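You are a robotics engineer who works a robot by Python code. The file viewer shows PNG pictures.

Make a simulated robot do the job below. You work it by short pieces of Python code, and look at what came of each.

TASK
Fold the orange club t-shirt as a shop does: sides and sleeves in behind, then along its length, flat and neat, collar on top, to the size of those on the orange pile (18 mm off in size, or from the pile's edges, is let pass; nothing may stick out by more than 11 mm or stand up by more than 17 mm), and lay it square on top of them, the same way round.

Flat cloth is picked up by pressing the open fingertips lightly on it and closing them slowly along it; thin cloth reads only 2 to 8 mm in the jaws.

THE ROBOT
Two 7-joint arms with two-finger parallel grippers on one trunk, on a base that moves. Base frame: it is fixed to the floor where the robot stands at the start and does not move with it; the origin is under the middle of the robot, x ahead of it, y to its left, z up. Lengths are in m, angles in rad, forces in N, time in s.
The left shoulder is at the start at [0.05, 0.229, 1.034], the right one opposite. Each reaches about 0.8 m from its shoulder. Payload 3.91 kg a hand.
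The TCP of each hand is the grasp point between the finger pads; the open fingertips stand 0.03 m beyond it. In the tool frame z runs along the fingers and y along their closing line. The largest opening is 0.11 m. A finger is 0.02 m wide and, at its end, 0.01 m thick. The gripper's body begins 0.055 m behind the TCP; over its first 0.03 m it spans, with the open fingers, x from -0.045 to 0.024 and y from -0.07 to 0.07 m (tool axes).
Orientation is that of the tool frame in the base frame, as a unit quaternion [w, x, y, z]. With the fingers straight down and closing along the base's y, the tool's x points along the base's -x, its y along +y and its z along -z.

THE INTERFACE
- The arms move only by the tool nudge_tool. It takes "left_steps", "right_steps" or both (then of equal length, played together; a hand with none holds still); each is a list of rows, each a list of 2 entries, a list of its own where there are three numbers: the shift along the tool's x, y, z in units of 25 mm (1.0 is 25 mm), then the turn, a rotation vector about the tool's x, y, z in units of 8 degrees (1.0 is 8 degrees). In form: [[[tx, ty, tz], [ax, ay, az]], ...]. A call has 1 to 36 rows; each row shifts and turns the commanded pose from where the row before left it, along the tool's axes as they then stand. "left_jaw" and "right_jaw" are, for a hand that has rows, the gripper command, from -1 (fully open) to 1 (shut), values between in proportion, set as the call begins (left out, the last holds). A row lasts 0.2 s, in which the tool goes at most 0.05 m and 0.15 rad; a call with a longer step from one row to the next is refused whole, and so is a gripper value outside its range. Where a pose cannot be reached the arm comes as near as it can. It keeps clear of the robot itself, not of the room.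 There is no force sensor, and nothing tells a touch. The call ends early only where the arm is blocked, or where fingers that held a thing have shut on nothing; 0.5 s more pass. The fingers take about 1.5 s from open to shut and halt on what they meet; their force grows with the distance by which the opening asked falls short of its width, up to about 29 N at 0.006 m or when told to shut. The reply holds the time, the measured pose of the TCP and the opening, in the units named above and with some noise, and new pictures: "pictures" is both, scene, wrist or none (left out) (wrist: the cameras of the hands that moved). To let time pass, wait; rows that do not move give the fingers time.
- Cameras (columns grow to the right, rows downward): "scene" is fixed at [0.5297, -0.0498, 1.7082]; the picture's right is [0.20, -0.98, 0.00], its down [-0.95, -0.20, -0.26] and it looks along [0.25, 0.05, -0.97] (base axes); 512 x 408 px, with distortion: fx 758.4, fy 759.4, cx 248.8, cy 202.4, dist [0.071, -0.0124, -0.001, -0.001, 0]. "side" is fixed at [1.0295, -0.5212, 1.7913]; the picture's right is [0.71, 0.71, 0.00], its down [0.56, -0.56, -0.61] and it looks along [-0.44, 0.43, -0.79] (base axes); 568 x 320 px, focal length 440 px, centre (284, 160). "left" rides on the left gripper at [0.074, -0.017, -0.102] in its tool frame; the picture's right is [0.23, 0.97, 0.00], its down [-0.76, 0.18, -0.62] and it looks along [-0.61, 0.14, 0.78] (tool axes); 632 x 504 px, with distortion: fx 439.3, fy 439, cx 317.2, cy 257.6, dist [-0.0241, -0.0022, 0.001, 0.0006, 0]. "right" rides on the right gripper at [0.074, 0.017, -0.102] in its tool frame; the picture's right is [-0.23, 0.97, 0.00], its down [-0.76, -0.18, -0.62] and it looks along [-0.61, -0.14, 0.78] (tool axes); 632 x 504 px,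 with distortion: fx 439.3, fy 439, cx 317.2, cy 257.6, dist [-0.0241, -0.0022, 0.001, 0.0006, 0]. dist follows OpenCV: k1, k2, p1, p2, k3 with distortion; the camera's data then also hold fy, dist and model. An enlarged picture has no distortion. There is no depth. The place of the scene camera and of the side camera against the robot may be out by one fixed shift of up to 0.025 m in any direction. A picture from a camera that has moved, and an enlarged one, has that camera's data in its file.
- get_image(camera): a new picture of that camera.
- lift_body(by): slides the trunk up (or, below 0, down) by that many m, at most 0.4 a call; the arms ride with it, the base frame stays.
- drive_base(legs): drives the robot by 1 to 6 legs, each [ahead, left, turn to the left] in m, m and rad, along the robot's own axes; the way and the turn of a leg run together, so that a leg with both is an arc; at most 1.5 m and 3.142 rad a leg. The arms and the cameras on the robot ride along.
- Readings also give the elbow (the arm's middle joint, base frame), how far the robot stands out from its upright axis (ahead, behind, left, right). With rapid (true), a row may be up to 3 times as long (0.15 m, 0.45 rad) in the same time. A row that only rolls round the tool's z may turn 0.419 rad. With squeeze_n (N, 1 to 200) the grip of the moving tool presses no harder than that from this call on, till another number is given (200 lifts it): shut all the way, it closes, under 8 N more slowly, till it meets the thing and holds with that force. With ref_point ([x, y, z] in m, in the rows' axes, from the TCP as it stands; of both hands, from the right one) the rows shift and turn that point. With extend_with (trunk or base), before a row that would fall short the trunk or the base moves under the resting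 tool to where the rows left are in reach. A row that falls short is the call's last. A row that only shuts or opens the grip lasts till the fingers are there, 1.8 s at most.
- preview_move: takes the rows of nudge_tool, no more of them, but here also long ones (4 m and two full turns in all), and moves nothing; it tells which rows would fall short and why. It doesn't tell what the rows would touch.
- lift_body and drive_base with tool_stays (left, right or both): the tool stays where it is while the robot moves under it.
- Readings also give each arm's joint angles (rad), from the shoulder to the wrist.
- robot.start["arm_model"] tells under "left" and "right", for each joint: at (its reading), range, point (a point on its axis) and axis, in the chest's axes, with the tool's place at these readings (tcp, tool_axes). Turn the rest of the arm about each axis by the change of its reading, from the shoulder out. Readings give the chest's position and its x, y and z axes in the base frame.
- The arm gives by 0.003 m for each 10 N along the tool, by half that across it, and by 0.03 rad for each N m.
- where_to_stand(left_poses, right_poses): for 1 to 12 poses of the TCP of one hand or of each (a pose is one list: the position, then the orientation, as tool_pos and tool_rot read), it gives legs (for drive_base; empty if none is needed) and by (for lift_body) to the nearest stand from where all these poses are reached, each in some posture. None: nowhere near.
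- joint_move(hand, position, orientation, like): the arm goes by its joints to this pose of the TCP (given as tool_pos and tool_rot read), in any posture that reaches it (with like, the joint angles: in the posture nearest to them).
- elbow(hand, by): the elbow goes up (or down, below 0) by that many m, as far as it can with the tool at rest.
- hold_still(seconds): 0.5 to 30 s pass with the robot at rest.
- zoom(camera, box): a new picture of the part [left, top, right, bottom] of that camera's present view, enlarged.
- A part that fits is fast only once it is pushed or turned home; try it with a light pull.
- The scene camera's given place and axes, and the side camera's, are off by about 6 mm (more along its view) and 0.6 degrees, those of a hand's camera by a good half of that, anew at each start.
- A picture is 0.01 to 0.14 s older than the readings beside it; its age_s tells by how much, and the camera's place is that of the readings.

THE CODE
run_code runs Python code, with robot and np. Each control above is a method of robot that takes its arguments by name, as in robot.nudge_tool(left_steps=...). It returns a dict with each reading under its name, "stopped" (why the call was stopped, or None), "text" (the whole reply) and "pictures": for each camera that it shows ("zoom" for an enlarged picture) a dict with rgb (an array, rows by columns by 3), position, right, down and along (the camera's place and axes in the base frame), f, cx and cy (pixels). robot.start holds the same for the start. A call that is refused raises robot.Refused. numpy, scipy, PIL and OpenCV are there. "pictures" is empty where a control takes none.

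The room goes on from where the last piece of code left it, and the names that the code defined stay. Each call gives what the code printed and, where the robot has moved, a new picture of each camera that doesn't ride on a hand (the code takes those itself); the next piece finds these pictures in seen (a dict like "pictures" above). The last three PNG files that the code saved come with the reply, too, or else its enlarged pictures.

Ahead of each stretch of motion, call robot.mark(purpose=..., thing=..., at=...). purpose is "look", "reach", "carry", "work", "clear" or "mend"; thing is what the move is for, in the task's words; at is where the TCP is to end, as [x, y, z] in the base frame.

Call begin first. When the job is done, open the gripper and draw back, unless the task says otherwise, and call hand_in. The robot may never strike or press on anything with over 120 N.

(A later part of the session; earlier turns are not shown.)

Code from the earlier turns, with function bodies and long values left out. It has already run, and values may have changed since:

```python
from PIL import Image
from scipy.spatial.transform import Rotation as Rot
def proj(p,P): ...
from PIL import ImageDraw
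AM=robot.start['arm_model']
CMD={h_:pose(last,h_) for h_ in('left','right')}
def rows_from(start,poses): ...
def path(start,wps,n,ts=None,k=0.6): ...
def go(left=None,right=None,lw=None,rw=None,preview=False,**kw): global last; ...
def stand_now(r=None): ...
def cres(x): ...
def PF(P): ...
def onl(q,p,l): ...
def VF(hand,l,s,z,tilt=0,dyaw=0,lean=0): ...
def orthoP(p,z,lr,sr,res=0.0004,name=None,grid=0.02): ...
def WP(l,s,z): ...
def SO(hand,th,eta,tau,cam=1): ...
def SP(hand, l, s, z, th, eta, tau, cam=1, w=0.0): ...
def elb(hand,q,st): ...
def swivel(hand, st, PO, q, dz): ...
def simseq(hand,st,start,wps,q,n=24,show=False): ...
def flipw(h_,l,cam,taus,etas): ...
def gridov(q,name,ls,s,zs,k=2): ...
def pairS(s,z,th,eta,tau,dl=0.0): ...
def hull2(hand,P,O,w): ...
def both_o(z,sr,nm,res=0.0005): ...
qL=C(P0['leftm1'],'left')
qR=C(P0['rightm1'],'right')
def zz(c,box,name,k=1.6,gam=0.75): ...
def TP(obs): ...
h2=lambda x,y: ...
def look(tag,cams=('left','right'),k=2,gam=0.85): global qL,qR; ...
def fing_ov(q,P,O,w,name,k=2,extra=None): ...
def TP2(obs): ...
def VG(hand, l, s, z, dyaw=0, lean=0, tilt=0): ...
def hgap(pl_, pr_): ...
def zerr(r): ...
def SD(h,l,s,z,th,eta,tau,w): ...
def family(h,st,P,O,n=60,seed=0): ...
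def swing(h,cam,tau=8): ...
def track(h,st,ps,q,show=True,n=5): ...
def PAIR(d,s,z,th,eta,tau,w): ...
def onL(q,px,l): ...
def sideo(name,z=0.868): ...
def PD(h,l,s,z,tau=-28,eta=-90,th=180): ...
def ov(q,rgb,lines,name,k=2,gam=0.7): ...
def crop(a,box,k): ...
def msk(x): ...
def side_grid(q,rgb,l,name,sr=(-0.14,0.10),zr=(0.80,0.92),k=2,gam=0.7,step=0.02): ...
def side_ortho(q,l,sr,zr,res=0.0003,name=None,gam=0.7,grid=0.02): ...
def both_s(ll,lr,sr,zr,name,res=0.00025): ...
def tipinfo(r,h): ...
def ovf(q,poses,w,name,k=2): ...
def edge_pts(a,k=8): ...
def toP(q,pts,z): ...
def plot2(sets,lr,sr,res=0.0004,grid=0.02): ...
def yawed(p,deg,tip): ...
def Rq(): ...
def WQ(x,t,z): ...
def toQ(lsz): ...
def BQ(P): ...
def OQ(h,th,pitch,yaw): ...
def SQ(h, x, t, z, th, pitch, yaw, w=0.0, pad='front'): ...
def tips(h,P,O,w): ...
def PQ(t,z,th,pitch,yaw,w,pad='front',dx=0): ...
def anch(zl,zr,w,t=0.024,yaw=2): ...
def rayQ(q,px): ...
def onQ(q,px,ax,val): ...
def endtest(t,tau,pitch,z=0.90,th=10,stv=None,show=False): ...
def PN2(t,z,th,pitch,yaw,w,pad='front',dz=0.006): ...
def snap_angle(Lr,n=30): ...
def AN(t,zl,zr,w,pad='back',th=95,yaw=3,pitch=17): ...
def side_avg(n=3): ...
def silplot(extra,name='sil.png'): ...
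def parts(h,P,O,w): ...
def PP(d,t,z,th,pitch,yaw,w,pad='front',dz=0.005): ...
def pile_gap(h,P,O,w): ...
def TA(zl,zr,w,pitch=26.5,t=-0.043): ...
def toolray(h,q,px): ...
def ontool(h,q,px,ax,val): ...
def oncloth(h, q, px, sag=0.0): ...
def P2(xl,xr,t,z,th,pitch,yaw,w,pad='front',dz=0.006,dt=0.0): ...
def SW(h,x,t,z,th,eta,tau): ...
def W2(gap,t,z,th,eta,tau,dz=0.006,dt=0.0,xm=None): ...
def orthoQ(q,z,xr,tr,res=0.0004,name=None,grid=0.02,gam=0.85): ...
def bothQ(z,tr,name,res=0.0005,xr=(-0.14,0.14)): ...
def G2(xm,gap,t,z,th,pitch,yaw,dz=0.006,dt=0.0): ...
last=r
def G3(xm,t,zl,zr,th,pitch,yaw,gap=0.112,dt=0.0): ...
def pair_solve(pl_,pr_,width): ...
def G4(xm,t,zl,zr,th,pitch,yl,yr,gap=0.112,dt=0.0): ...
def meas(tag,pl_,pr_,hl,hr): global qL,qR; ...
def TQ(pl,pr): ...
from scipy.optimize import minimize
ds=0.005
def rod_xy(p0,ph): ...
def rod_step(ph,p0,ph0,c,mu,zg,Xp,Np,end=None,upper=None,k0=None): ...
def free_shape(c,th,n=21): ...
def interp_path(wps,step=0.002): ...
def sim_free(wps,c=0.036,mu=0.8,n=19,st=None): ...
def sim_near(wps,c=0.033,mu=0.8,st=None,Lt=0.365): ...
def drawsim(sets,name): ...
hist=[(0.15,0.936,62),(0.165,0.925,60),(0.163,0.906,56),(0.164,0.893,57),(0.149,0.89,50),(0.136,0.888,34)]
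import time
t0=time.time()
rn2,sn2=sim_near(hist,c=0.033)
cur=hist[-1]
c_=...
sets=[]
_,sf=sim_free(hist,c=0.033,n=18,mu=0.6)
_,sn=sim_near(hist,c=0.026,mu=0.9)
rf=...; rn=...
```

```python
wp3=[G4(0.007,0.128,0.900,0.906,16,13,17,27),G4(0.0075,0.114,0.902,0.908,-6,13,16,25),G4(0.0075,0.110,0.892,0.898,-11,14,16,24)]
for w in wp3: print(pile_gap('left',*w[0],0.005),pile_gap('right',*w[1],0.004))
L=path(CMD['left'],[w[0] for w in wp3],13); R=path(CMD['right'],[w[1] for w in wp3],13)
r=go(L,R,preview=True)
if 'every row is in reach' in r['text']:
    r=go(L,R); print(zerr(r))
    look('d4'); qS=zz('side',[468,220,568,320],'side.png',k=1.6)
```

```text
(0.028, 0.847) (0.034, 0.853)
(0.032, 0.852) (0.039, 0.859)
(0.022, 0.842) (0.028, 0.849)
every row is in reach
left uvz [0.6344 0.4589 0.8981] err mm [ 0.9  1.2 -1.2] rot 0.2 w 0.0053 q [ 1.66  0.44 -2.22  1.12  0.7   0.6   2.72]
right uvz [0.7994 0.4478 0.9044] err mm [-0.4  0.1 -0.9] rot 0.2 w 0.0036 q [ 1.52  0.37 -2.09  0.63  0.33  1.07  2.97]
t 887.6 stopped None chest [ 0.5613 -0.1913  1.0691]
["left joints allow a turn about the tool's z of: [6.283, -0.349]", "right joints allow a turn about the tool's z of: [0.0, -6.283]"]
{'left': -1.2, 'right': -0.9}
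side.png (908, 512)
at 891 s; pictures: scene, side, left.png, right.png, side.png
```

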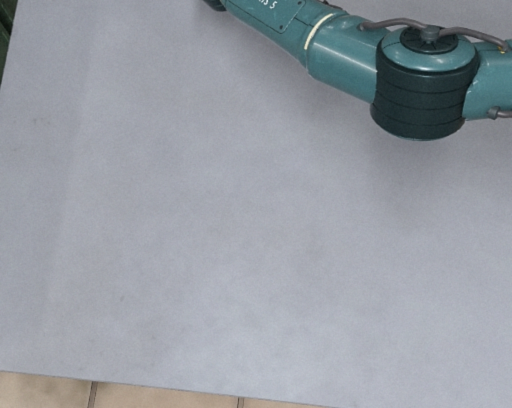

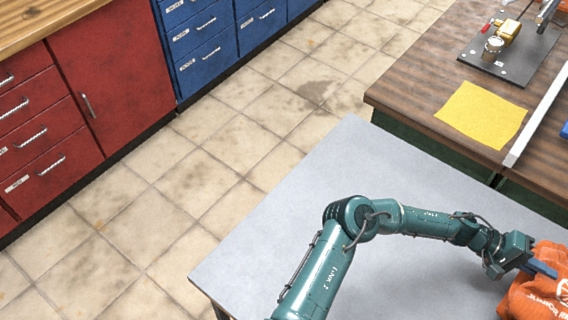

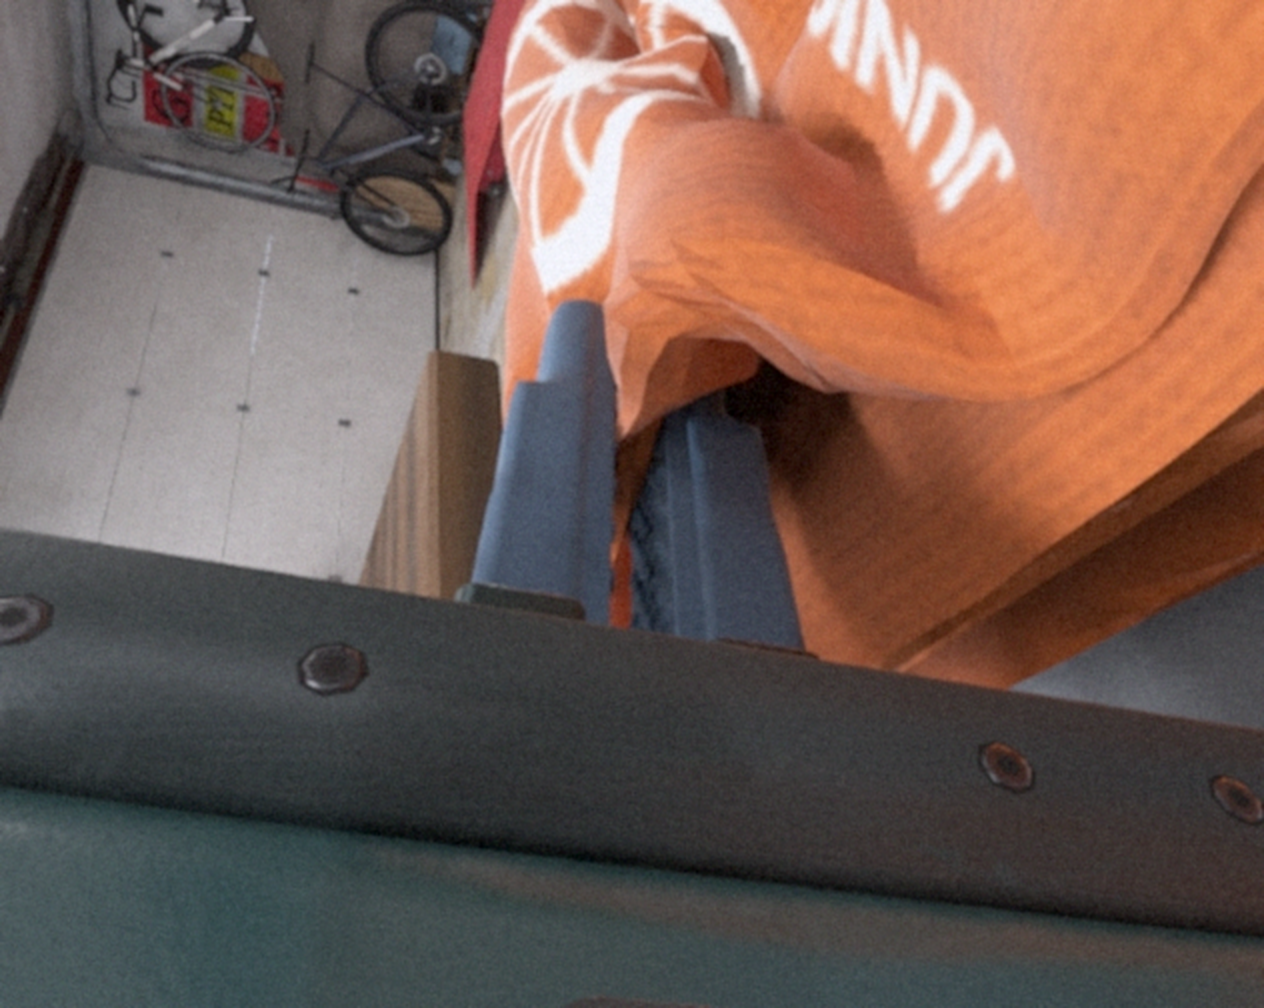

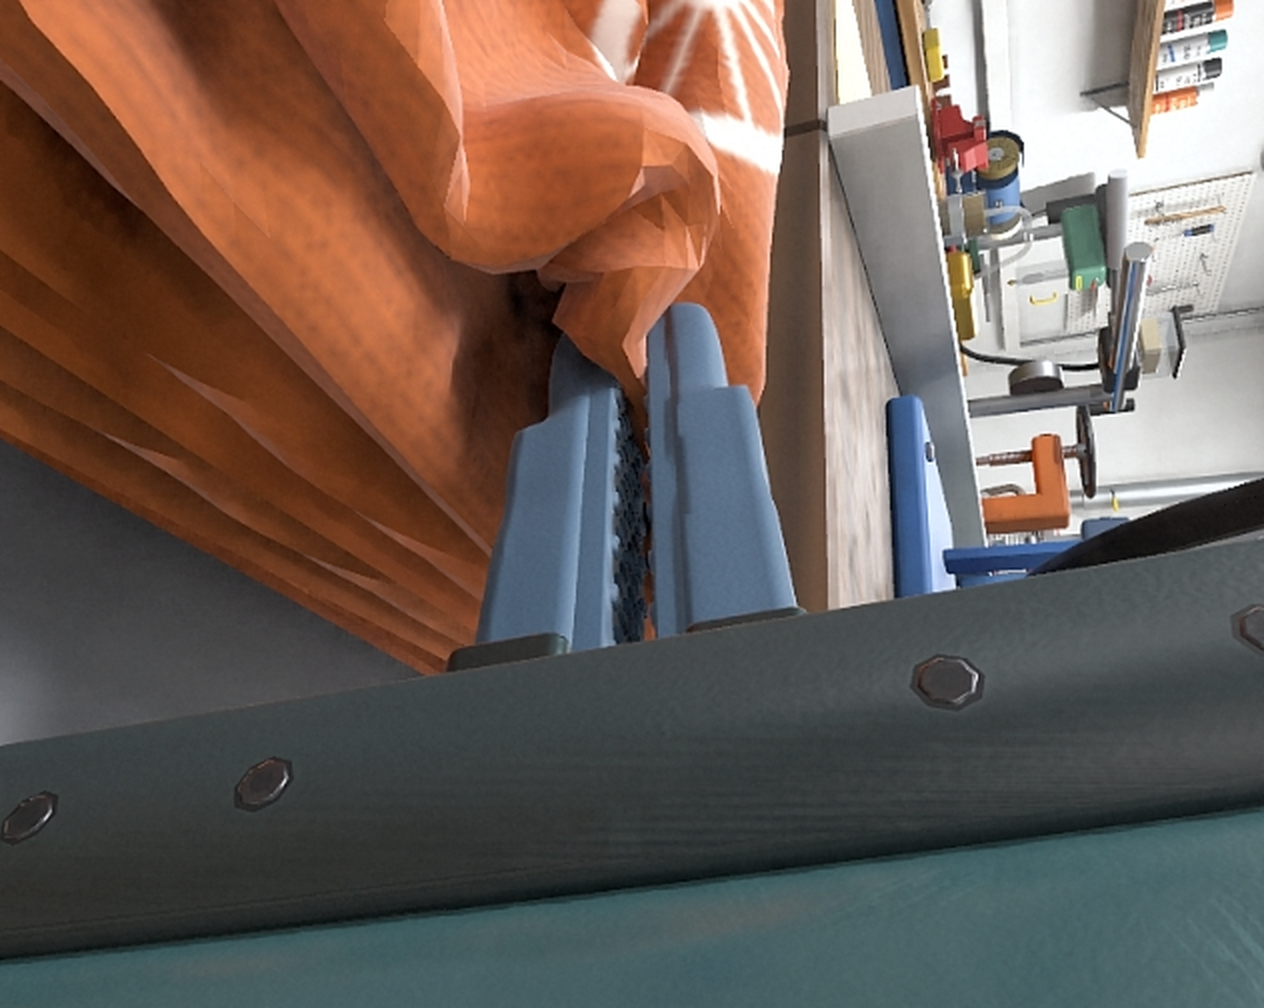

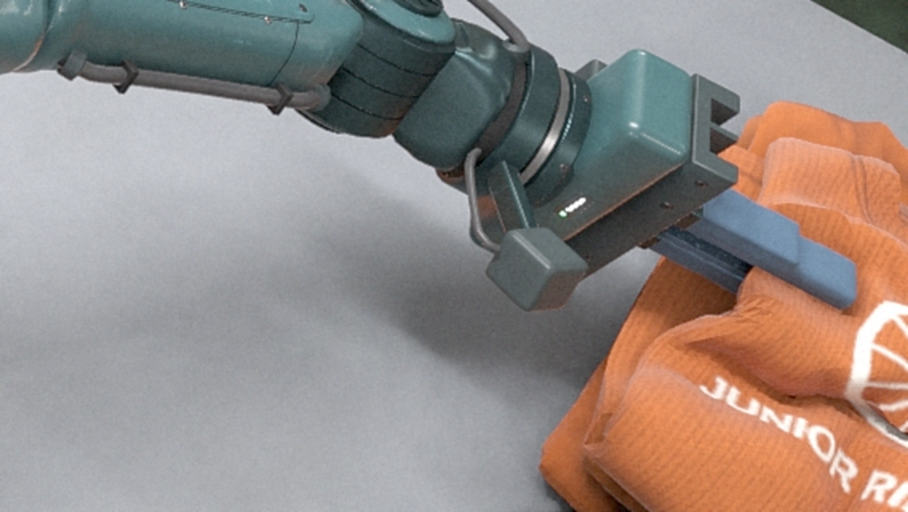

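```python
a=orthoQ(qS,0.872,(-0.14,0.04),(-0.04,0.27),0.0003,'o1.png')
q2=zz('side',[528,236,568,286],'side2.png',k=2.0,gam=1.0)
```

```text
side2.png (1136, 640)
at 895 s; pictures: o1.png, side2.png
```

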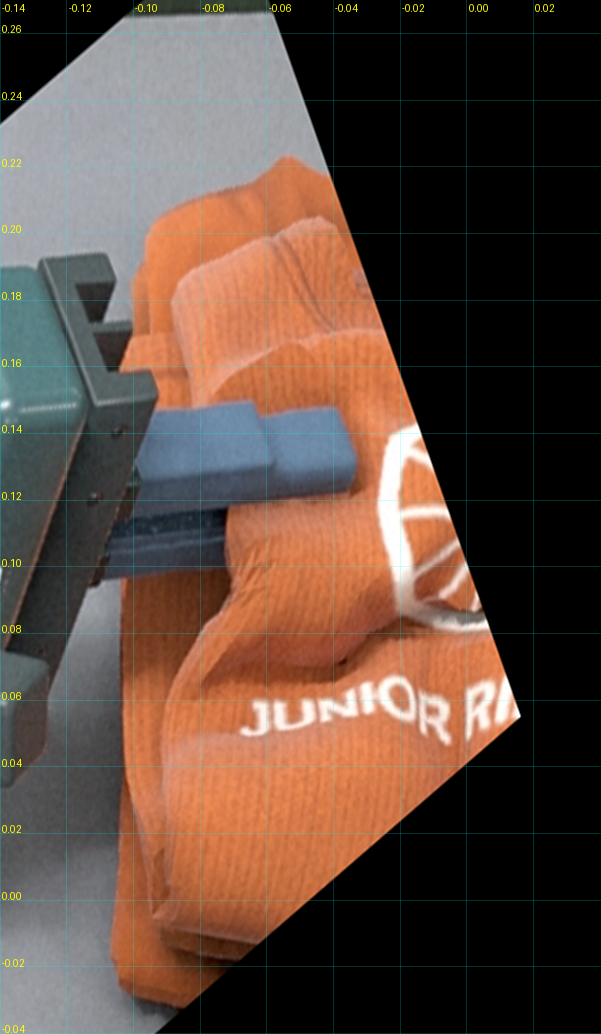

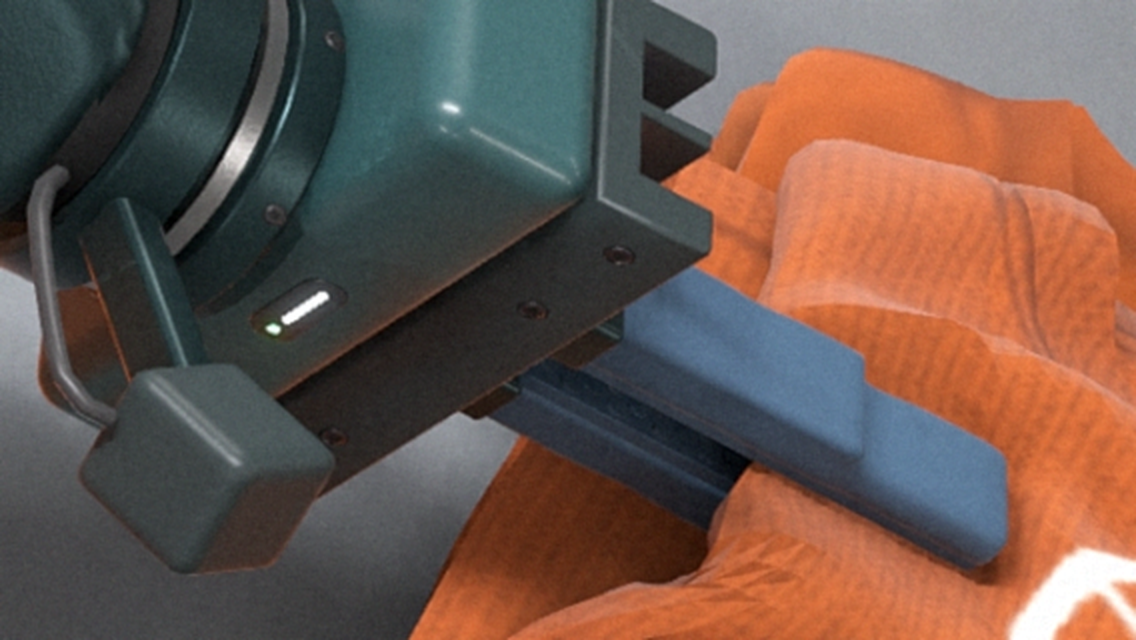

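```python
wp4=[G4(0.006,0.118,0.886,0.893,-8,14,16,25,gap=0.113),G4(0.005,0.130,0.883,0.890,-4,14,17,28,gap=0.115)]
for w in wp4: print(pile_gap('left',*w[0],0.005),pile_gap('right',*w[1],0.004))
L=path(CMD['left'],[w[0] for w in wp4],9); R=path(CMD['right'],[w[1] for w in wp4],9)
r=go(L,R,preview=True)
if 'every row is in reach' in r['text']:
    r=go(L,R); print(zerr(r))
    look('d5'); qS=zz('side',[468,220,568,320],'side.png',k=1.6); a=orthoQ(qS,0.868,(-0.14,0.04),(-0.04,0.27),0.0003,'o1.png')
    import os; os.utime('left.png'); 
```

```text
(0.016, 0.837) (0.024, 0.845)
(0.014, 0.836) (0.021, 0.842)
every row is in reach
left uvz [0.631  0.479  0.8893] err mm [ 0.7  1.6 -1. ] rot 0.3 w 0.0053 q [ 1.61  0.4  -2.21  0.99  0.66  0.65  2.65]
right uvz [0.7983 0.4666 0.8969] err mm [-0.2  0.6 -0.4] rot 0.3 w 0.0036 q [ 1.48  0.32 -2.06  0.54  0.32  1.03  2.84]
t 901.1 stopped None chest [ 0.5612 -0.1912  1.069 ]
["left joints allow a turn about the tool's z of: [6.283, -0.524]", "right joints allow a turn about the tool's z of: [0.175, -6.109]"]
{'left': -1.0, 'right': -0.4}
side.png (908, 512)
at 901 s; pictures: scene, side, side.png, left.png, o1.png
```

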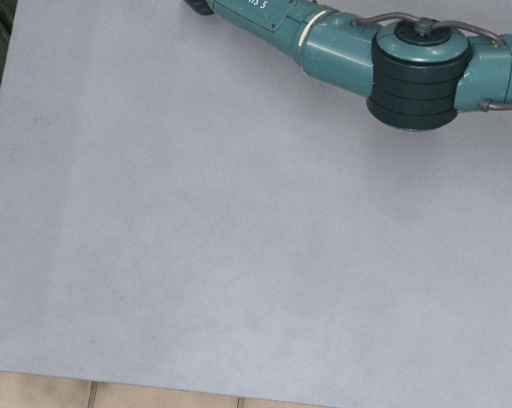

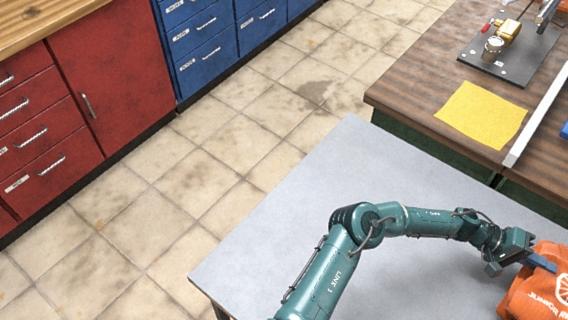

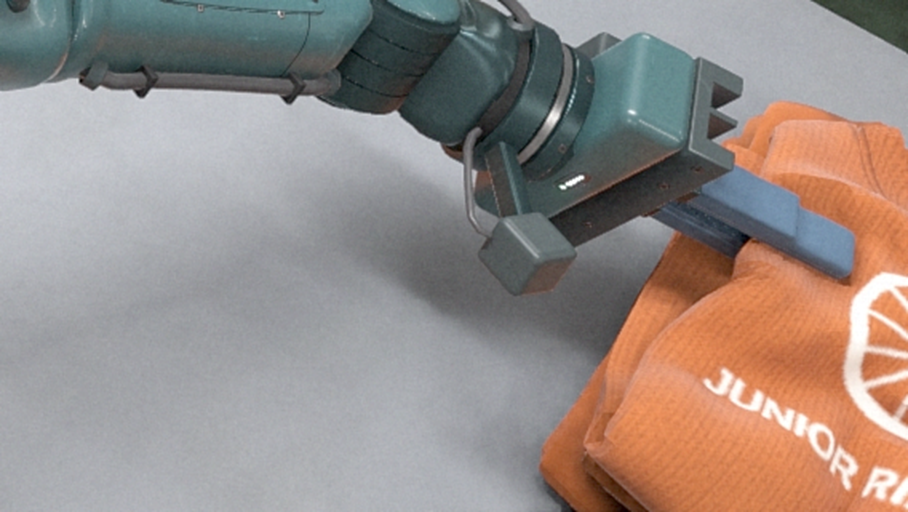

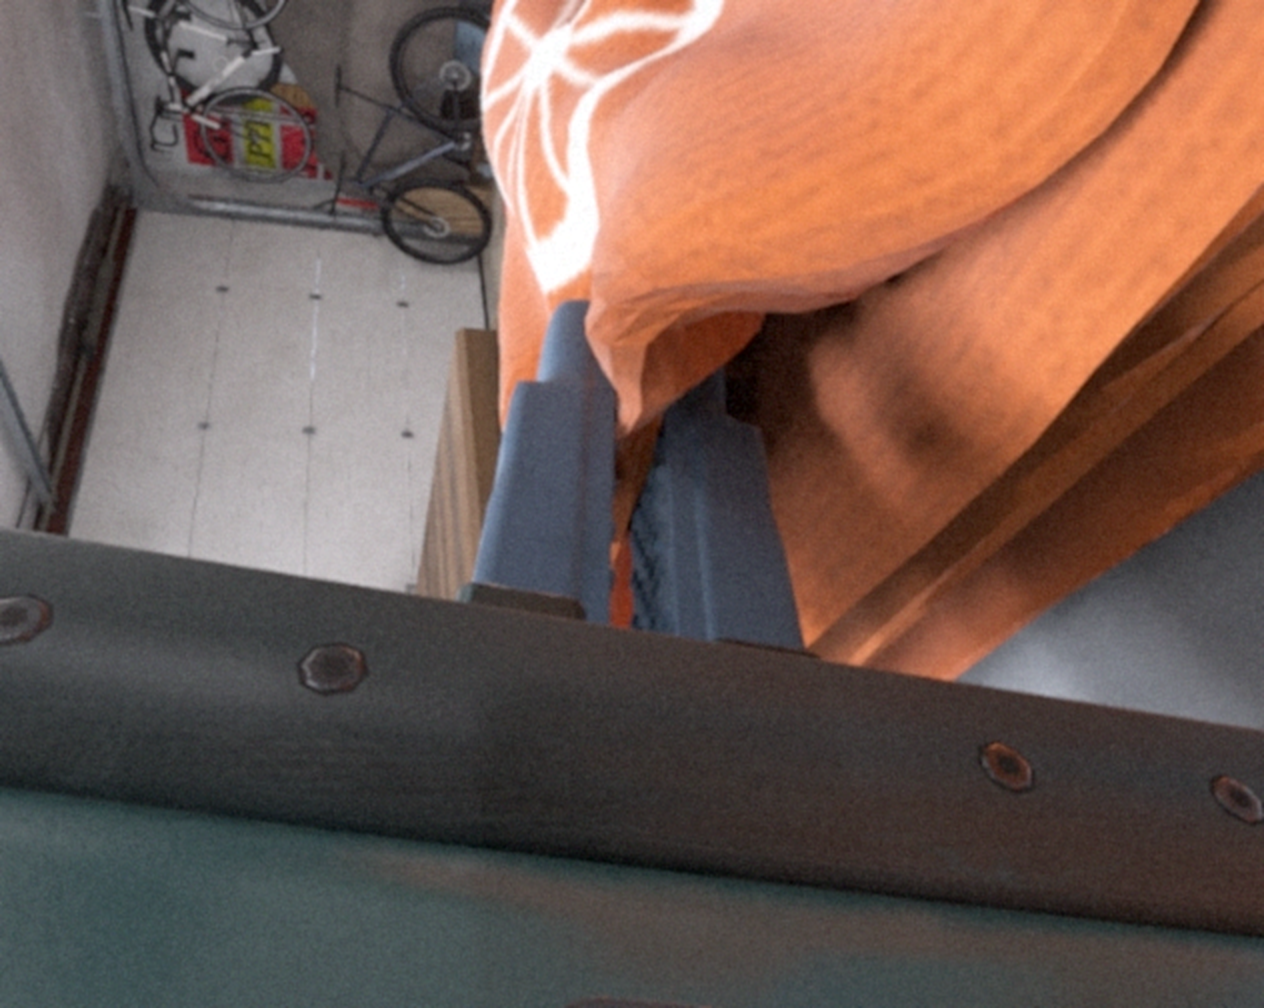

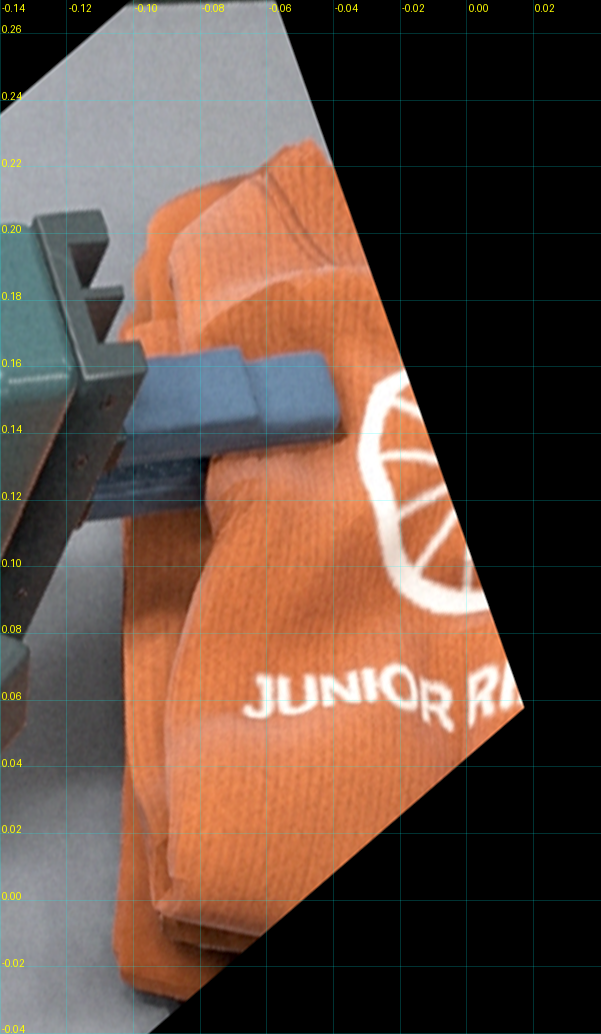

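View right.png

```text
The path right.png is not an absolute path, it should start with `/`. Maybe you meant /right.png?
```

```python
import os; print(os.getcwd())
look('d5',cams=('right',))
for h in('left','right'):
    P,O=CMD[h]; print(h,BQ(P).round(4),tips(h,P,O,0.004))
```

```text
/workdir/runs/start0
left [-0.0803  0.1215  0.8903] [array([-0.052 ,  0.1301,  0.8849]), array([-0.053 ,  0.1299,  0.8811])]
right [0.0882 0.1163 0.8973] [array([0.063 , 0.1299, 0.8881]), array([0.062 , 0.1301, 0.8919])]
at 901 s; pictures: right.png
```

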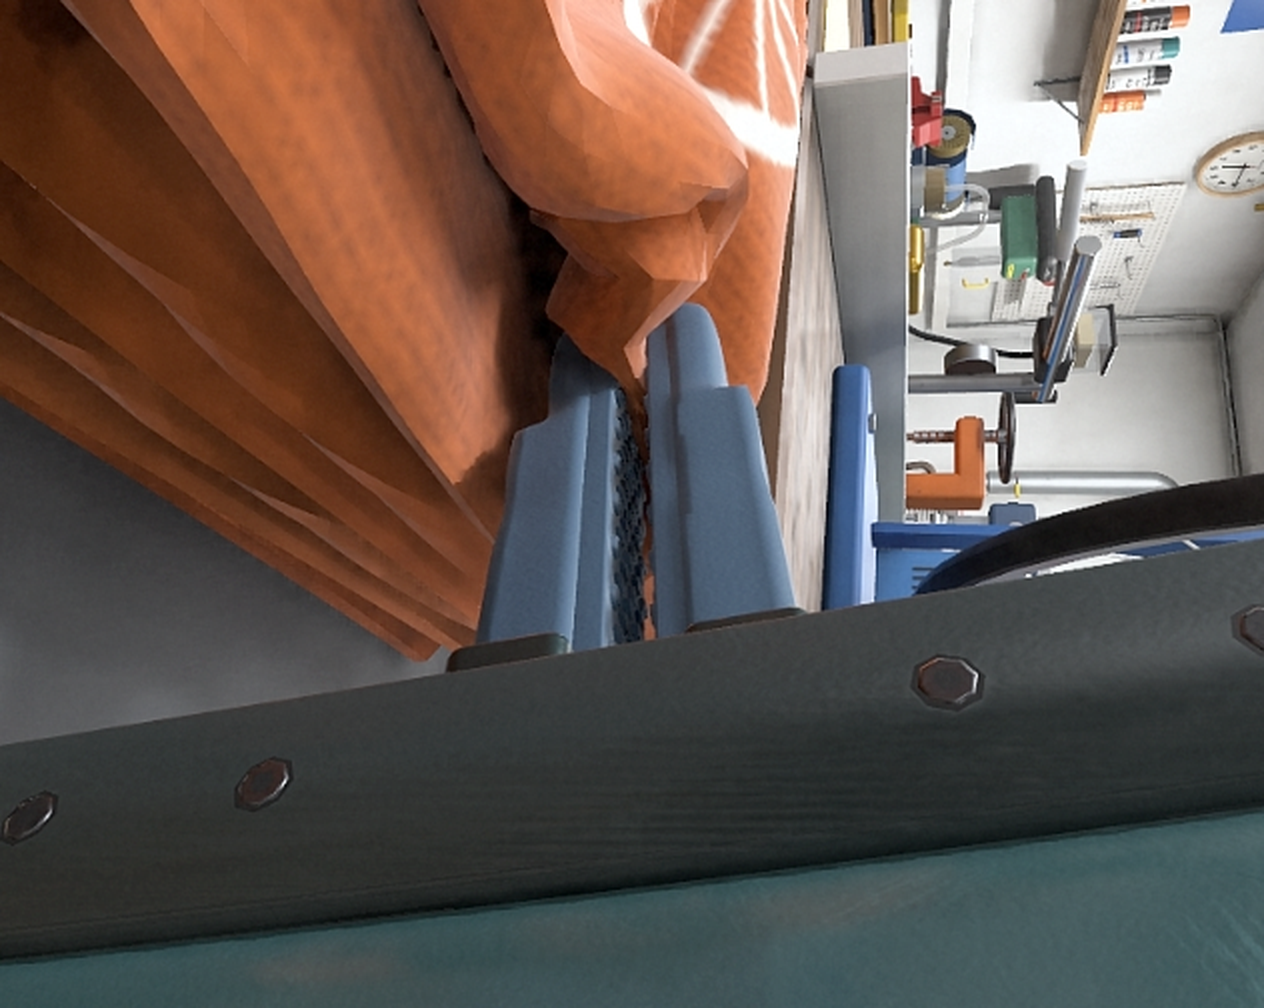

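```python
w_=0.02
wl=[SQ('left',-0.054,0.131,0.8775,-3,18,18,w_,'back'),SQ('left',-0.068,0.144,0.877,0,24,24,w_,'back'),SQ('left',-0.090,0.162,0.879,0,28,30,w_,'back'),SQ('left',-0.116,0.170,0.886,0,30,30,w_,'back')]
for w in wl: print(pile_gap('left',*w,w_), BQ(w[0]).round(4))
L=path(CMD['left'],wl[:1],3)+path(wl[0],wl[1:],10)
r=go(L,None,preview=True)
if 'every row is in reach' in r['text']:
    robot.mark(purpose='clear',thing='orange club t-shirt: let go on the left',at=wl[-1][0].round(3).tolist())
    r=go(L,None,lw=w_); print(zerr(r))
    look('d6',cams=('left',)); qS=zz('side',[468,220,568,320],'side.png',k=1.6); a=orthoQ(qS,0.868,(-0.14,0.04),(-0.04,0.27),0.0003,'o1.png')
```

```text
(0.011, 0.846) [-0.0781  0.1227  0.8963]
(0.009, 0.854) [-0.0887  0.1329  0.8982]
(0.011, 0.862) [-0.1077  0.1488  0.9016]
(0.025, 0.873) [-0.133   0.157   0.9093]
every row is in reach
left uvz [0.5795 0.5157 0.9084] err mm [ 0.4  1.  -0.9] rot 0.2 w 0.0203 q [ 1.86  0.38 -2.49  1.06  0.52  0.45  2.79]
right uvz [0.7982 0.4663 0.8969] err mm [-0.4  0.3 -0.4] rot 0.3 w 0.0036 q [ 1.48  0.32 -2.06  0.54  0.32  1.03  2.84]
t 904.2 stopped None chest [ 0.5613 -0.1913  1.0691]
["left joints allow a turn about the tool's z of: [6.283, -0.175]"]
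{'left': -0.9, 'right': -0.4}
side.png (908, 512)
at 904 s; pictures: scene, side, left.png, side.png, o1.png
```

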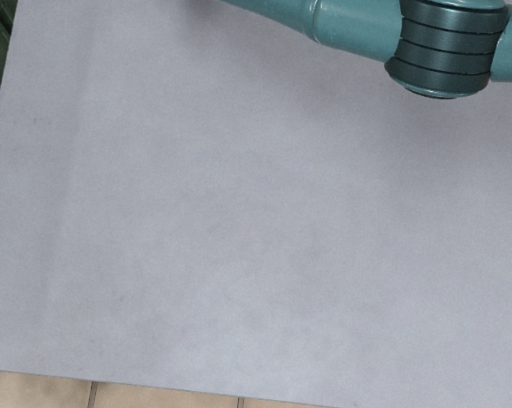

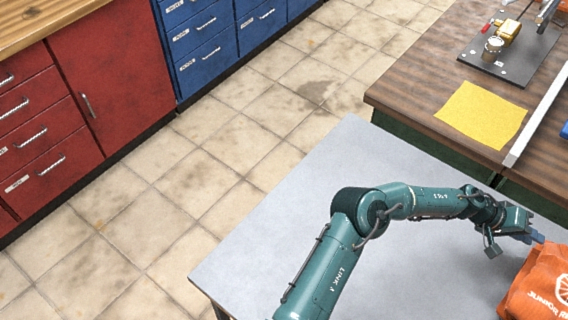

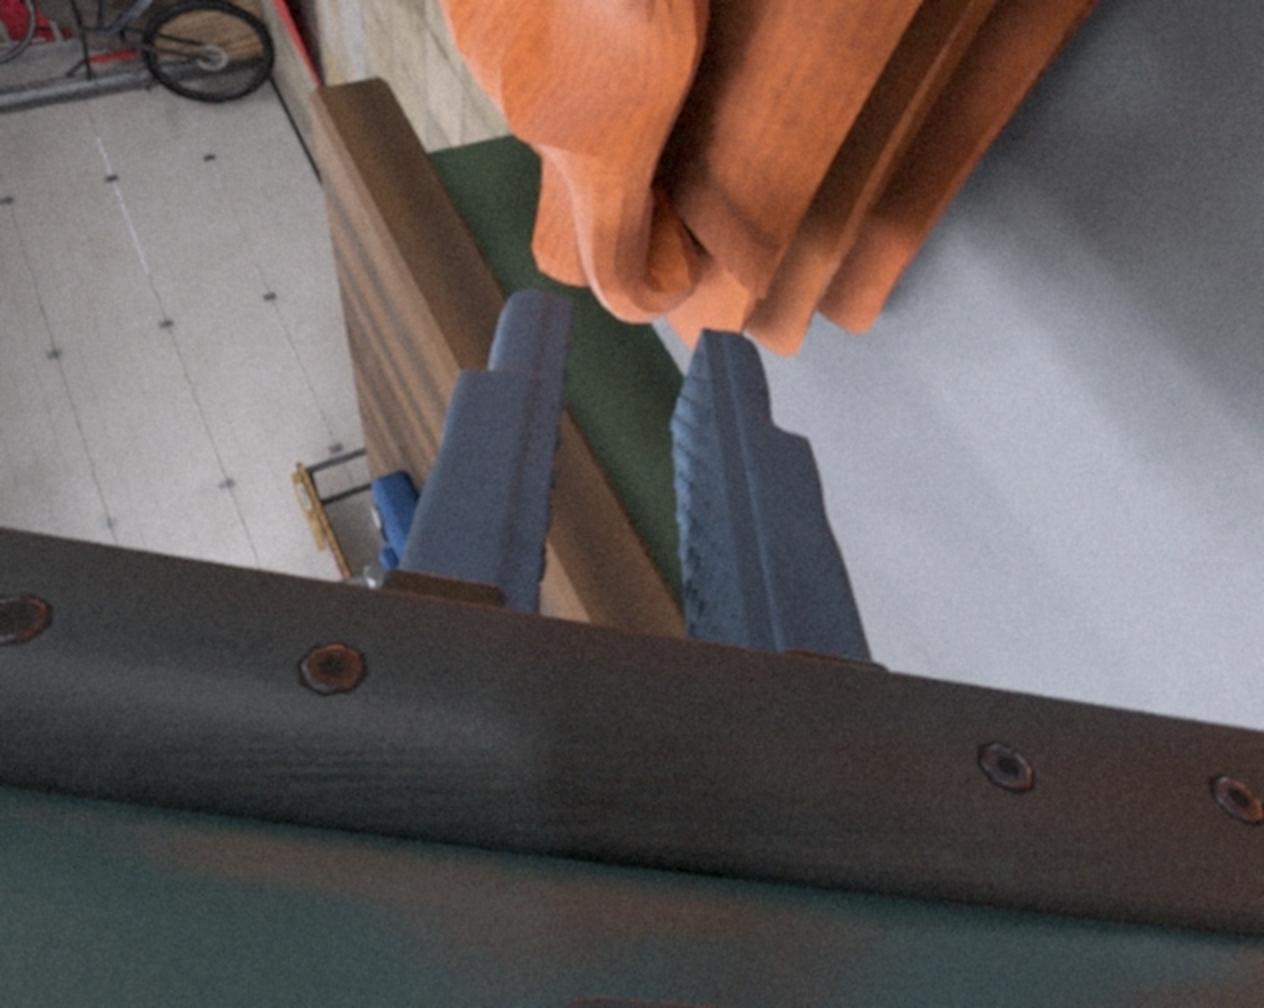

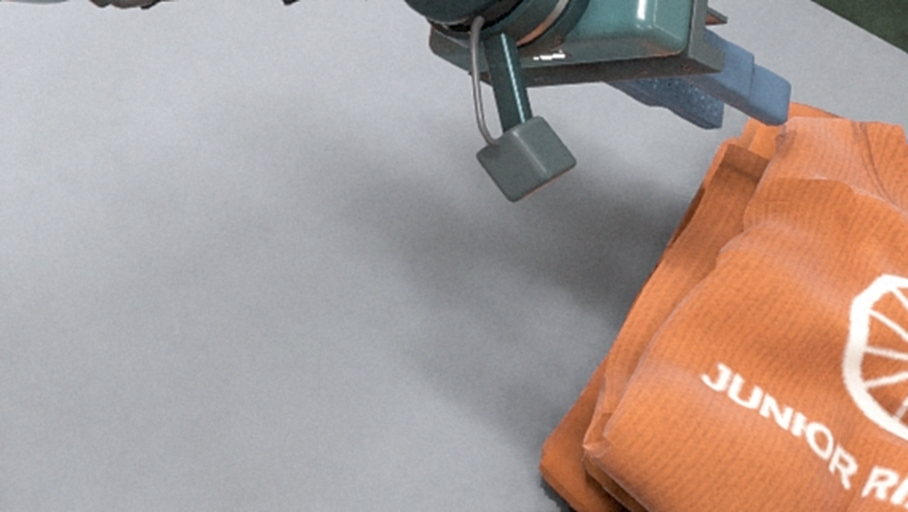

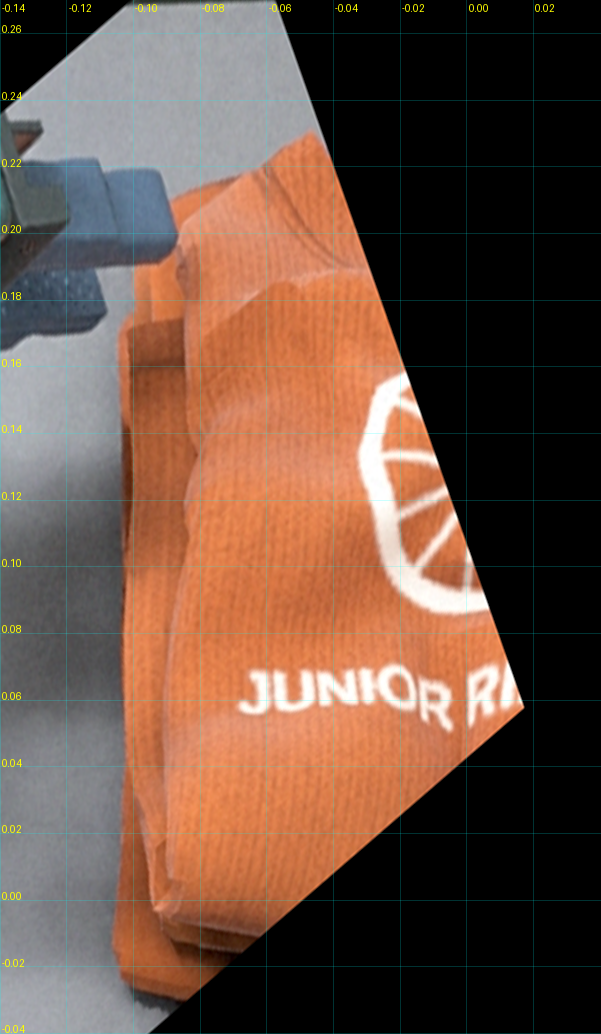

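```python
def camof(h,P,O):
    sy=-0.017 if h=='left' else 0.017; s=1 if h=='left' else -1
    q=dict(qL if h=='left' else qR)
    q['position']=P+O@np.array([0.074,sy,-0.102]); 
    al=np.array([-0.61,s*0.14,0.78]); al/=np.linalg.norm(al); ri=np.array([s*0.23,0.97,0]); ri-=al*(al@ri); ri/=np.linalg.norm(ri)
    q['right']=O@ri; q['along']=O@al; q['down']=O@np.cross(al,ri); return q
corn=np.array([WQ(x,t,0.87) for x,t in((-0.095,0),(0.095,0),(0.095,0.22),(-0.095,0.22))])
for a in [(-0.11,0.11,0.99,10,48,-5),(-0.09,0.12,0.98,15,55,-10),(-0.09,0.13,0.99,20,60,-15),(-0.08,0.14,0.97,10,50,-10)]:
    w=SQ('left',*a,0,'mid'); q=camof('left',*w); print(a,BQ(q['position']).round(3),proj(q,corn).round(0).tolist())
    r=robot.preview_move(left_steps=rows_from(CMD['left'],path(CMD['left'],[w],10))); print(r['text'])
```

```text
(-0.11, 0.11, 0.99, 10, 48, -5) [-0.195  0.042  1.097] [[516.0, -146.0], [221.0, -143.0], [223.0, 178.0], [400.0, 279.0]]
left hand would fall short: row 5, 6, 7, 8, 10 (row 5: joint 3, 7 at its end (1 is at the shoulder); short by 0.015 m and 0.07 rad; another posture of the arm reaches the last pose; with extend_with the robot looks for a place from which the rows are in reach)
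(-0.09, 0.12, 0.98, 15, 55, -10) [-0.164  0.058  1.097] [[514.0, -180.0], [176.0, -152.0], [200.0, 195.0], [409.0, 283.0]]
left hand would fall short: row 4, 5, 6, 7, 8, 9 (row 4: joint 3, 7 at its end (1 is at the shoulder); short by 0.008 m and 0.052 rad; no clear posture reaches the last pose from here; it does with the base 0.1 m ahead and 0.0 to the left; it does with the tool turned by [0.419, -0.052, 0.297] rad about the base axes; with extend_with the robot looks for a place from which the rows are in reach)
(-0.09, 0.13, 0.99, 20, 60, -15) [-0.156  0.072  1.114] [[486.0, -197.0], [150.0, -154.0], [187.0, 195.0], [407.0, 262.0]]
left hand would fall short: row 4, 5, 6, 7, 8, 9 (row 4: joint 3, 7 at its end (1 is at the shoulder); short by 0.016 m and 0.105 rad; no clear posture reaches the last pose from here; it does with the base 0.1 m ahead and 0.0 to the left; it does with the tool turned by [0.454, -0.07, 0.262] rad about the base axes; with extend_with the robot looks for a place from which the rows are in reach)
(-0.08, 0.14, 0.97, 10, 50, -10) [-0.162  0.08   1.083] [[588.0, -251.0], [214.0, -199.0], [214.0, 177.0], [429.0, 283.0]]
left hand would fall short: row 4, 5, 6, 7, 8, 9 (row 4: joint 3, 7 at its end (1 is at the shoulder); short by 0.007 m and 0.052 rad; no clear posture reaches the last pose from here; it does with the base 0.1 m ahead and 0.0 to the left; it does with the tool turned by [0.401, -0.035, 0.332] rad about the base axes; with extend_with the robot looks for a place from which the rows are in reach)
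at 904 s; pictures: scene, side
```

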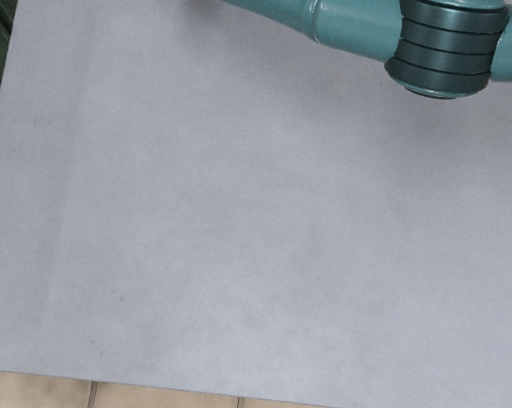

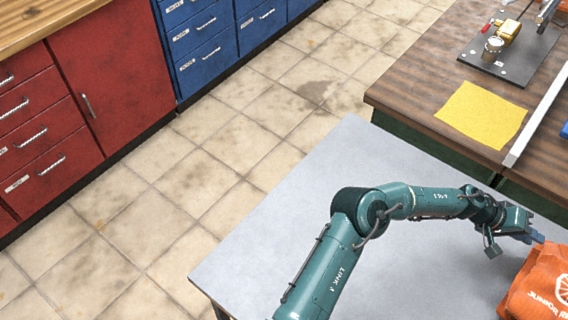

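```python
st=stand_now(); q0=np.array(last['left_joint angles']); print(st,np.array(AM['left']['range']))
corn=np.array([WQ(x,t,0.87) for x,t in((-0.095,-0.01),(0.095,-0.01),(0.095,0.23),(-0.095,0.23))])
def view_ok(h,w,pts=corn):
    q=camof(h,*w); p=proj(q,pts); c=(pts-q['position'])@q['along']
    if (c<0.02).any(): return -1e3
    lim=(262+p[:,0]*0.12) if h=='left' else (262+(632-p[:,0])*0.12)
    return min(p[:,0].min(),632-p[:,0].max(),p[:,1].min(),(lim-p[:,1]).min())
rng=np.random.default_rng(0); out=[]
for k in range(30000):
    a=(rng.uniform(-0.2,-0.05),rng.uniform(-0.02,0.2),rng.uniform(0.92,1.03),rng.uniform(-10,200),rng.uniform(20,65),rng.uniform(-10,45))
    w=SQ('left',*a,0,'mid'); m=view_ok('left',w)
    if m>5: out.append((np.linalg.norm(w[0]-CMD['left'][0])+0.1*Rot.from_matrix(w[1]@CMD['left'][1].T).magnitude(),m,a))
out.sort(key=lambda o:o[0]); print(len(out))
for d,m,a in out[:12]+[o for o in out if o[2][3]>130][:8]:
    q,e=track('left',st,[CMD['left'],SQ('left',*a,0,'mid')],q0,show=False); print(round(d,3),round(m),np.round(a,3),round(e,3),q.round(2))
```

```text
(np.float64(0.561261585661124), np.float64(-0.19132049670947615), np.float64(-11.437912629805595), np.float64(1.0691)) [[-1.15192  2.96706]
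 [-0.40143  2.56563]
 [-2.56563  2.56563]
 [ 0.03491  2.51327]
 [-2.86234  2.86234]
 [-2.00713  2.00713]
 [-3.00197  3.00197]]
804
0.22 17 [-0.162  0.144  0.924 81.861 47.823 -6.865] 0.012 [ 1.65  0.15 -2.5   0.13  0.09  1.55  1.75]
0.233 36 [-0.165  0.134  0.931 83.889 52.211 -5.005] 0.0 [ 1.71  0.15 -2.52  0.21  0.02  1.52  1.77]
0.235 13 [-0.138  0.099  0.929 85.793 60.031  3.672] 0.0 [ 2.02  0.27 -2.52  0.91 -0.19  1.08  2.05]
0.24 15 [-0.187  0.087  0.921 82.548 56.492 17.824] 0.0 [ 2.13  0.49 -2.52  1.27 -0.33  0.8   2.34]
0.241 8 [-1.3400e-01  1.2000e-02  9.4000e-01  5.0716e+01  5.6361e+01  2.9873e+01] 0.063 [ 2.24  0.51 -2.52  1.56 -0.29  0.56  2.95]
0.242 13 [-1.7000e-01  6.8000e-02  9.3400e-01  7.5748e+01  5.6969e+01  9.1470e+00] 0.0 [ 2.16  0.46 -2.52  1.26 -0.27  0.89  2.41]
0.242 34 [-0.159  0.118  0.933 90.037 43.829  0.573] 0.0 [ 1.88  0.38 -2.42  0.77  0.01  1.16  1.63]
0.243 23 [-0.145  0.099  0.932 89.735 46.882  5.007] 0.0 [ 2.    0.42 -2.46  1.03 -0.05  0.96  1.76]
0.243 19 [-0.133  0.133  0.934 92.92  54.663 -3.708] 0.0 [ 1.72  0.08 -2.52  0.18 -0.02  1.5   1.59]
0.246 15 [-1.3800e-01  8.6000e-02  9.2400e-01  9.9449e+01  4.1659e+01  2.7065e+01] 0.0 [ 2.14  0.53 -2.51  1.48 -0.12  0.39  1.88]
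0.247 5 [-1.1800e-01  7.8000e-02  9.2400e-01  9.1551e+01  5.0696e+01  1.4568e+01] 0.0 [ 2.11  0.39 -2.52  1.27 -0.13  0.7   1.98]
0.247 20 [-1.5100e-01  6.0000e-03  9.3700e-01  5.1134e+01  3.4714e+01  1.2779e+01] 0.0 [ 2.21  0.74 -2.52  1.72  0.06  0.47  2.36]
0.329 16 [ -0.175   0.183   0.931 135.123  32.677  -2.186] 0.036 [ 1.58  0.24 -2.29  0.13  0.14  1.48  0.64]
0.331 11 [ -0.171   0.188   0.952 133.114  34.796   8.332] 0.011 [ 1.63  0.22 -2.28  0.13  0.08  1.38  0.76]
0.362 23 [ -0.197   0.181   0.932 140.349  38.565  -5.875] 0.042 [ 1.62  0.25 -2.36  0.13  0.1   1.54  0.53]
0.365 18 [ -0.193   0.174   0.966 133.306  45.031   9.036] 0.003 [ 1.71  0.22 -2.38  0.14 -0.01  1.45  0.74]
0.369 6 [ -0.192   0.195   0.939 147.328  30.28   -3.596] 0.05 [ 1.58  0.27 -2.25  0.13  0.14  1.51  0.44]
0.377 34 [ -0.198   0.193   0.966 130.749  46.54   -1.894] 0.044 [ 1.71  0.22 -2.44  0.13  0.03  1.52  0.71]
0.387 17 [ -0.195   0.187   0.97  137.886  46.94   -0.967] 0.037 [ 1.72  0.21 -2.43  0.13  0.02  1.52  0.61]
0.388 11 [ -0.196   0.18    0.974 139.235  47.03    6.461] 0.016 [ 1.73  0.21 -2.43  0.13  0.01  1.48  0.62]
at 904 s; pictures: none, as the robot has not moved
```

```python
out2=[]
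for d,m,a in out:
    if 60<a[3]<120:
        w=SQ('left',*a,0,'mid'); c=BQ(camof('left',*w)['position']); el=np.degrees(np.arctan2(c[2]-0.87,np.hypot(c[0]-0.09,c[1]-0.11)))
        out2.append((el,m,a,c))
out2.sort(key=lambda o:-o[0])
for el,m,a,c in out2[:14]:
    q,e=track('left',st,[CMD['left'],SQ('left',*a,0,'mid')],q0,show=False); print(round(el),round(m),np.round(a,3).tolist(),c.round(2),round(e,3),q.round(2))
```

```text
33 8 [-0.168, 0.083, 1.016, 114.303, 64.917, 29.276] [-0.28  0.08  1.11] 0.0 [ 2.31  0.34 -2.52  1.18 -0.44  1.    1.5 ]
33 6 [-0.159, 0.134, 1.023, 117.674, 58.827, 35.347] [-0.28  0.11  1.11] 0.0 [ 2.21  0.29 -2.52  0.98 -0.37  0.96  1.53]
33 31 [-0.141, 0.049, 1.016, 109.358, 61.836, 43.378] [-0.25 -0.    1.1 ] 0.0 [ 2.44  0.34 -2.52  1.47 -0.61  0.78  2.26]
31 10 [-0.166, 0.099, 1.009, 112.924, 62.837, 31.155] [-0.29  0.08  1.1 ] 0.0 [ 2.27  0.34 -2.52  1.14 -0.43  0.96  1.61]
31 42 [-0.163, 0.188, 1.018, 96.649, 63.461, -7.352] [-0.29  0.21  1.1 ] 0.061 [ 1.84  0.08 -2.51  0.13 -0.17  1.59  1.43]
31 13 [-0.186, 0.135, 1.02, 105.457, 63.747, -7.085] [-0.31  0.17  1.11] 0.017 [ 1.86  0.1  -2.51  0.13 -0.18  1.7   1.14]
30 33 [-0.174, 0.111, 1.027, 96.895, 60.025, 3.767] [-0.31  0.1   1.1 ] 0.0 [ 2.09  0.26 -2.52  0.68 -0.17  1.37  1.66]
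30 31 [-0.199, 0.172, 1.03, 110.054, 62.848, 3.66] [-0.32  0.2   1.12] 0.032 [ 1.87  0.13 -2.51  0.13 -0.19  1.61  1.12]
30 43 [-0.174, 0.06, 1.009, 106.44, 64.1, 19.087] [-0.3   0.05  1.1 ] 0.0 [ 2.33  0.4  -2.52  1.26 -0.4   1.01  1.69]
30 33 [-0.199, 0.105, 1.025, 105.688, 63.122, 3.816] [-0.32  0.12  1.11] 0.0 [ 2.13  0.31 -2.52  0.74 -0.24  1.37  1.34]
30 21 [-0.176, 0.005, 1.015, 77.894, 63.702, 6.027] [-0.28 -0.05  1.11] 0.0 [ 2.43  0.48 -2.52  1.44 -0.37  1.03  2.61]
30 17 [-0.191, 0.006, 1.029, 83.18, 62.586, 22.872] [-0.29 -0.07  1.11] 0.0 [ 2.51  0.55 -2.52  1.57 -0.52  0.92  2.77]
30 21 [-0.197, 0.18, 1.028, 118.42, 60.394, 9.42] [-0.32  0.21  1.11] 0.027 [ 1.86  0.14 -2.51  0.13 -0.16  1.55  0.98]
30 11 [-0.166, 0.148, 1.025, 101.449, 56.407, 11.97] [-0.3   0.13  1.09] 0.0 [ 1.97  0.19 -2.52  0.42 -0.11  1.39  1.61]
at 904 s; pictures: none, as the robot has not moved
```

```python
w=SQ('left',-0.105,0.09,1.0,102,61,24,0,'mid'); q=camof('left',*w); print(BQ(q['position']).round(3),proj(q,corn).round(0).tolist())
mid=SQ('left',-0.135,0.145,0.935,40,42,30,0,'mid')
L=path(CMD['left'],[mid,w],18)
r=go(L,None,preview=True)
if 'every row is in reach' in r['text']:
    robot.mark(purpose='look',thing='orange club t-shirt: right side on the pile',at=w[0].round(3).tolist())
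    r=go(L,None,lw=0.0); look('d7',cams=('left',)); orthoQ(qL,0.87,(-0.12,0.14),(-0.05,0.28),0.0003,'o1.png')
```

```text
[-0.229  0.053  1.08 ] [[58.0, -63.0], [126.0, 180.0], [399.0, 191.0], [531.0, 12.0]]
every row is in reach
left uvz [0.5926 0.4423 1.0254] err mm [ 1.6  1.  -0.8] rot 0.3 w 0.0 q [ 2.09  0.34 -2.17  1.08 -0.72  1.03  2.19]
right uvz [0.7982 0.4663 0.897 ] err mm [-0.4  0.3 -0.3] rot 0.3 w 0.0036 q [ 1.48  0.32 -2.06  0.54  0.32  1.03  2.85]
t 908.3 stopped None chest [ 0.5614 -0.1914  1.0682]
["left joints allow a turn about the tool's z of: [5.236, -1.047]"]
at 908 s; pictures: scene, side, left.png, o1.png
```

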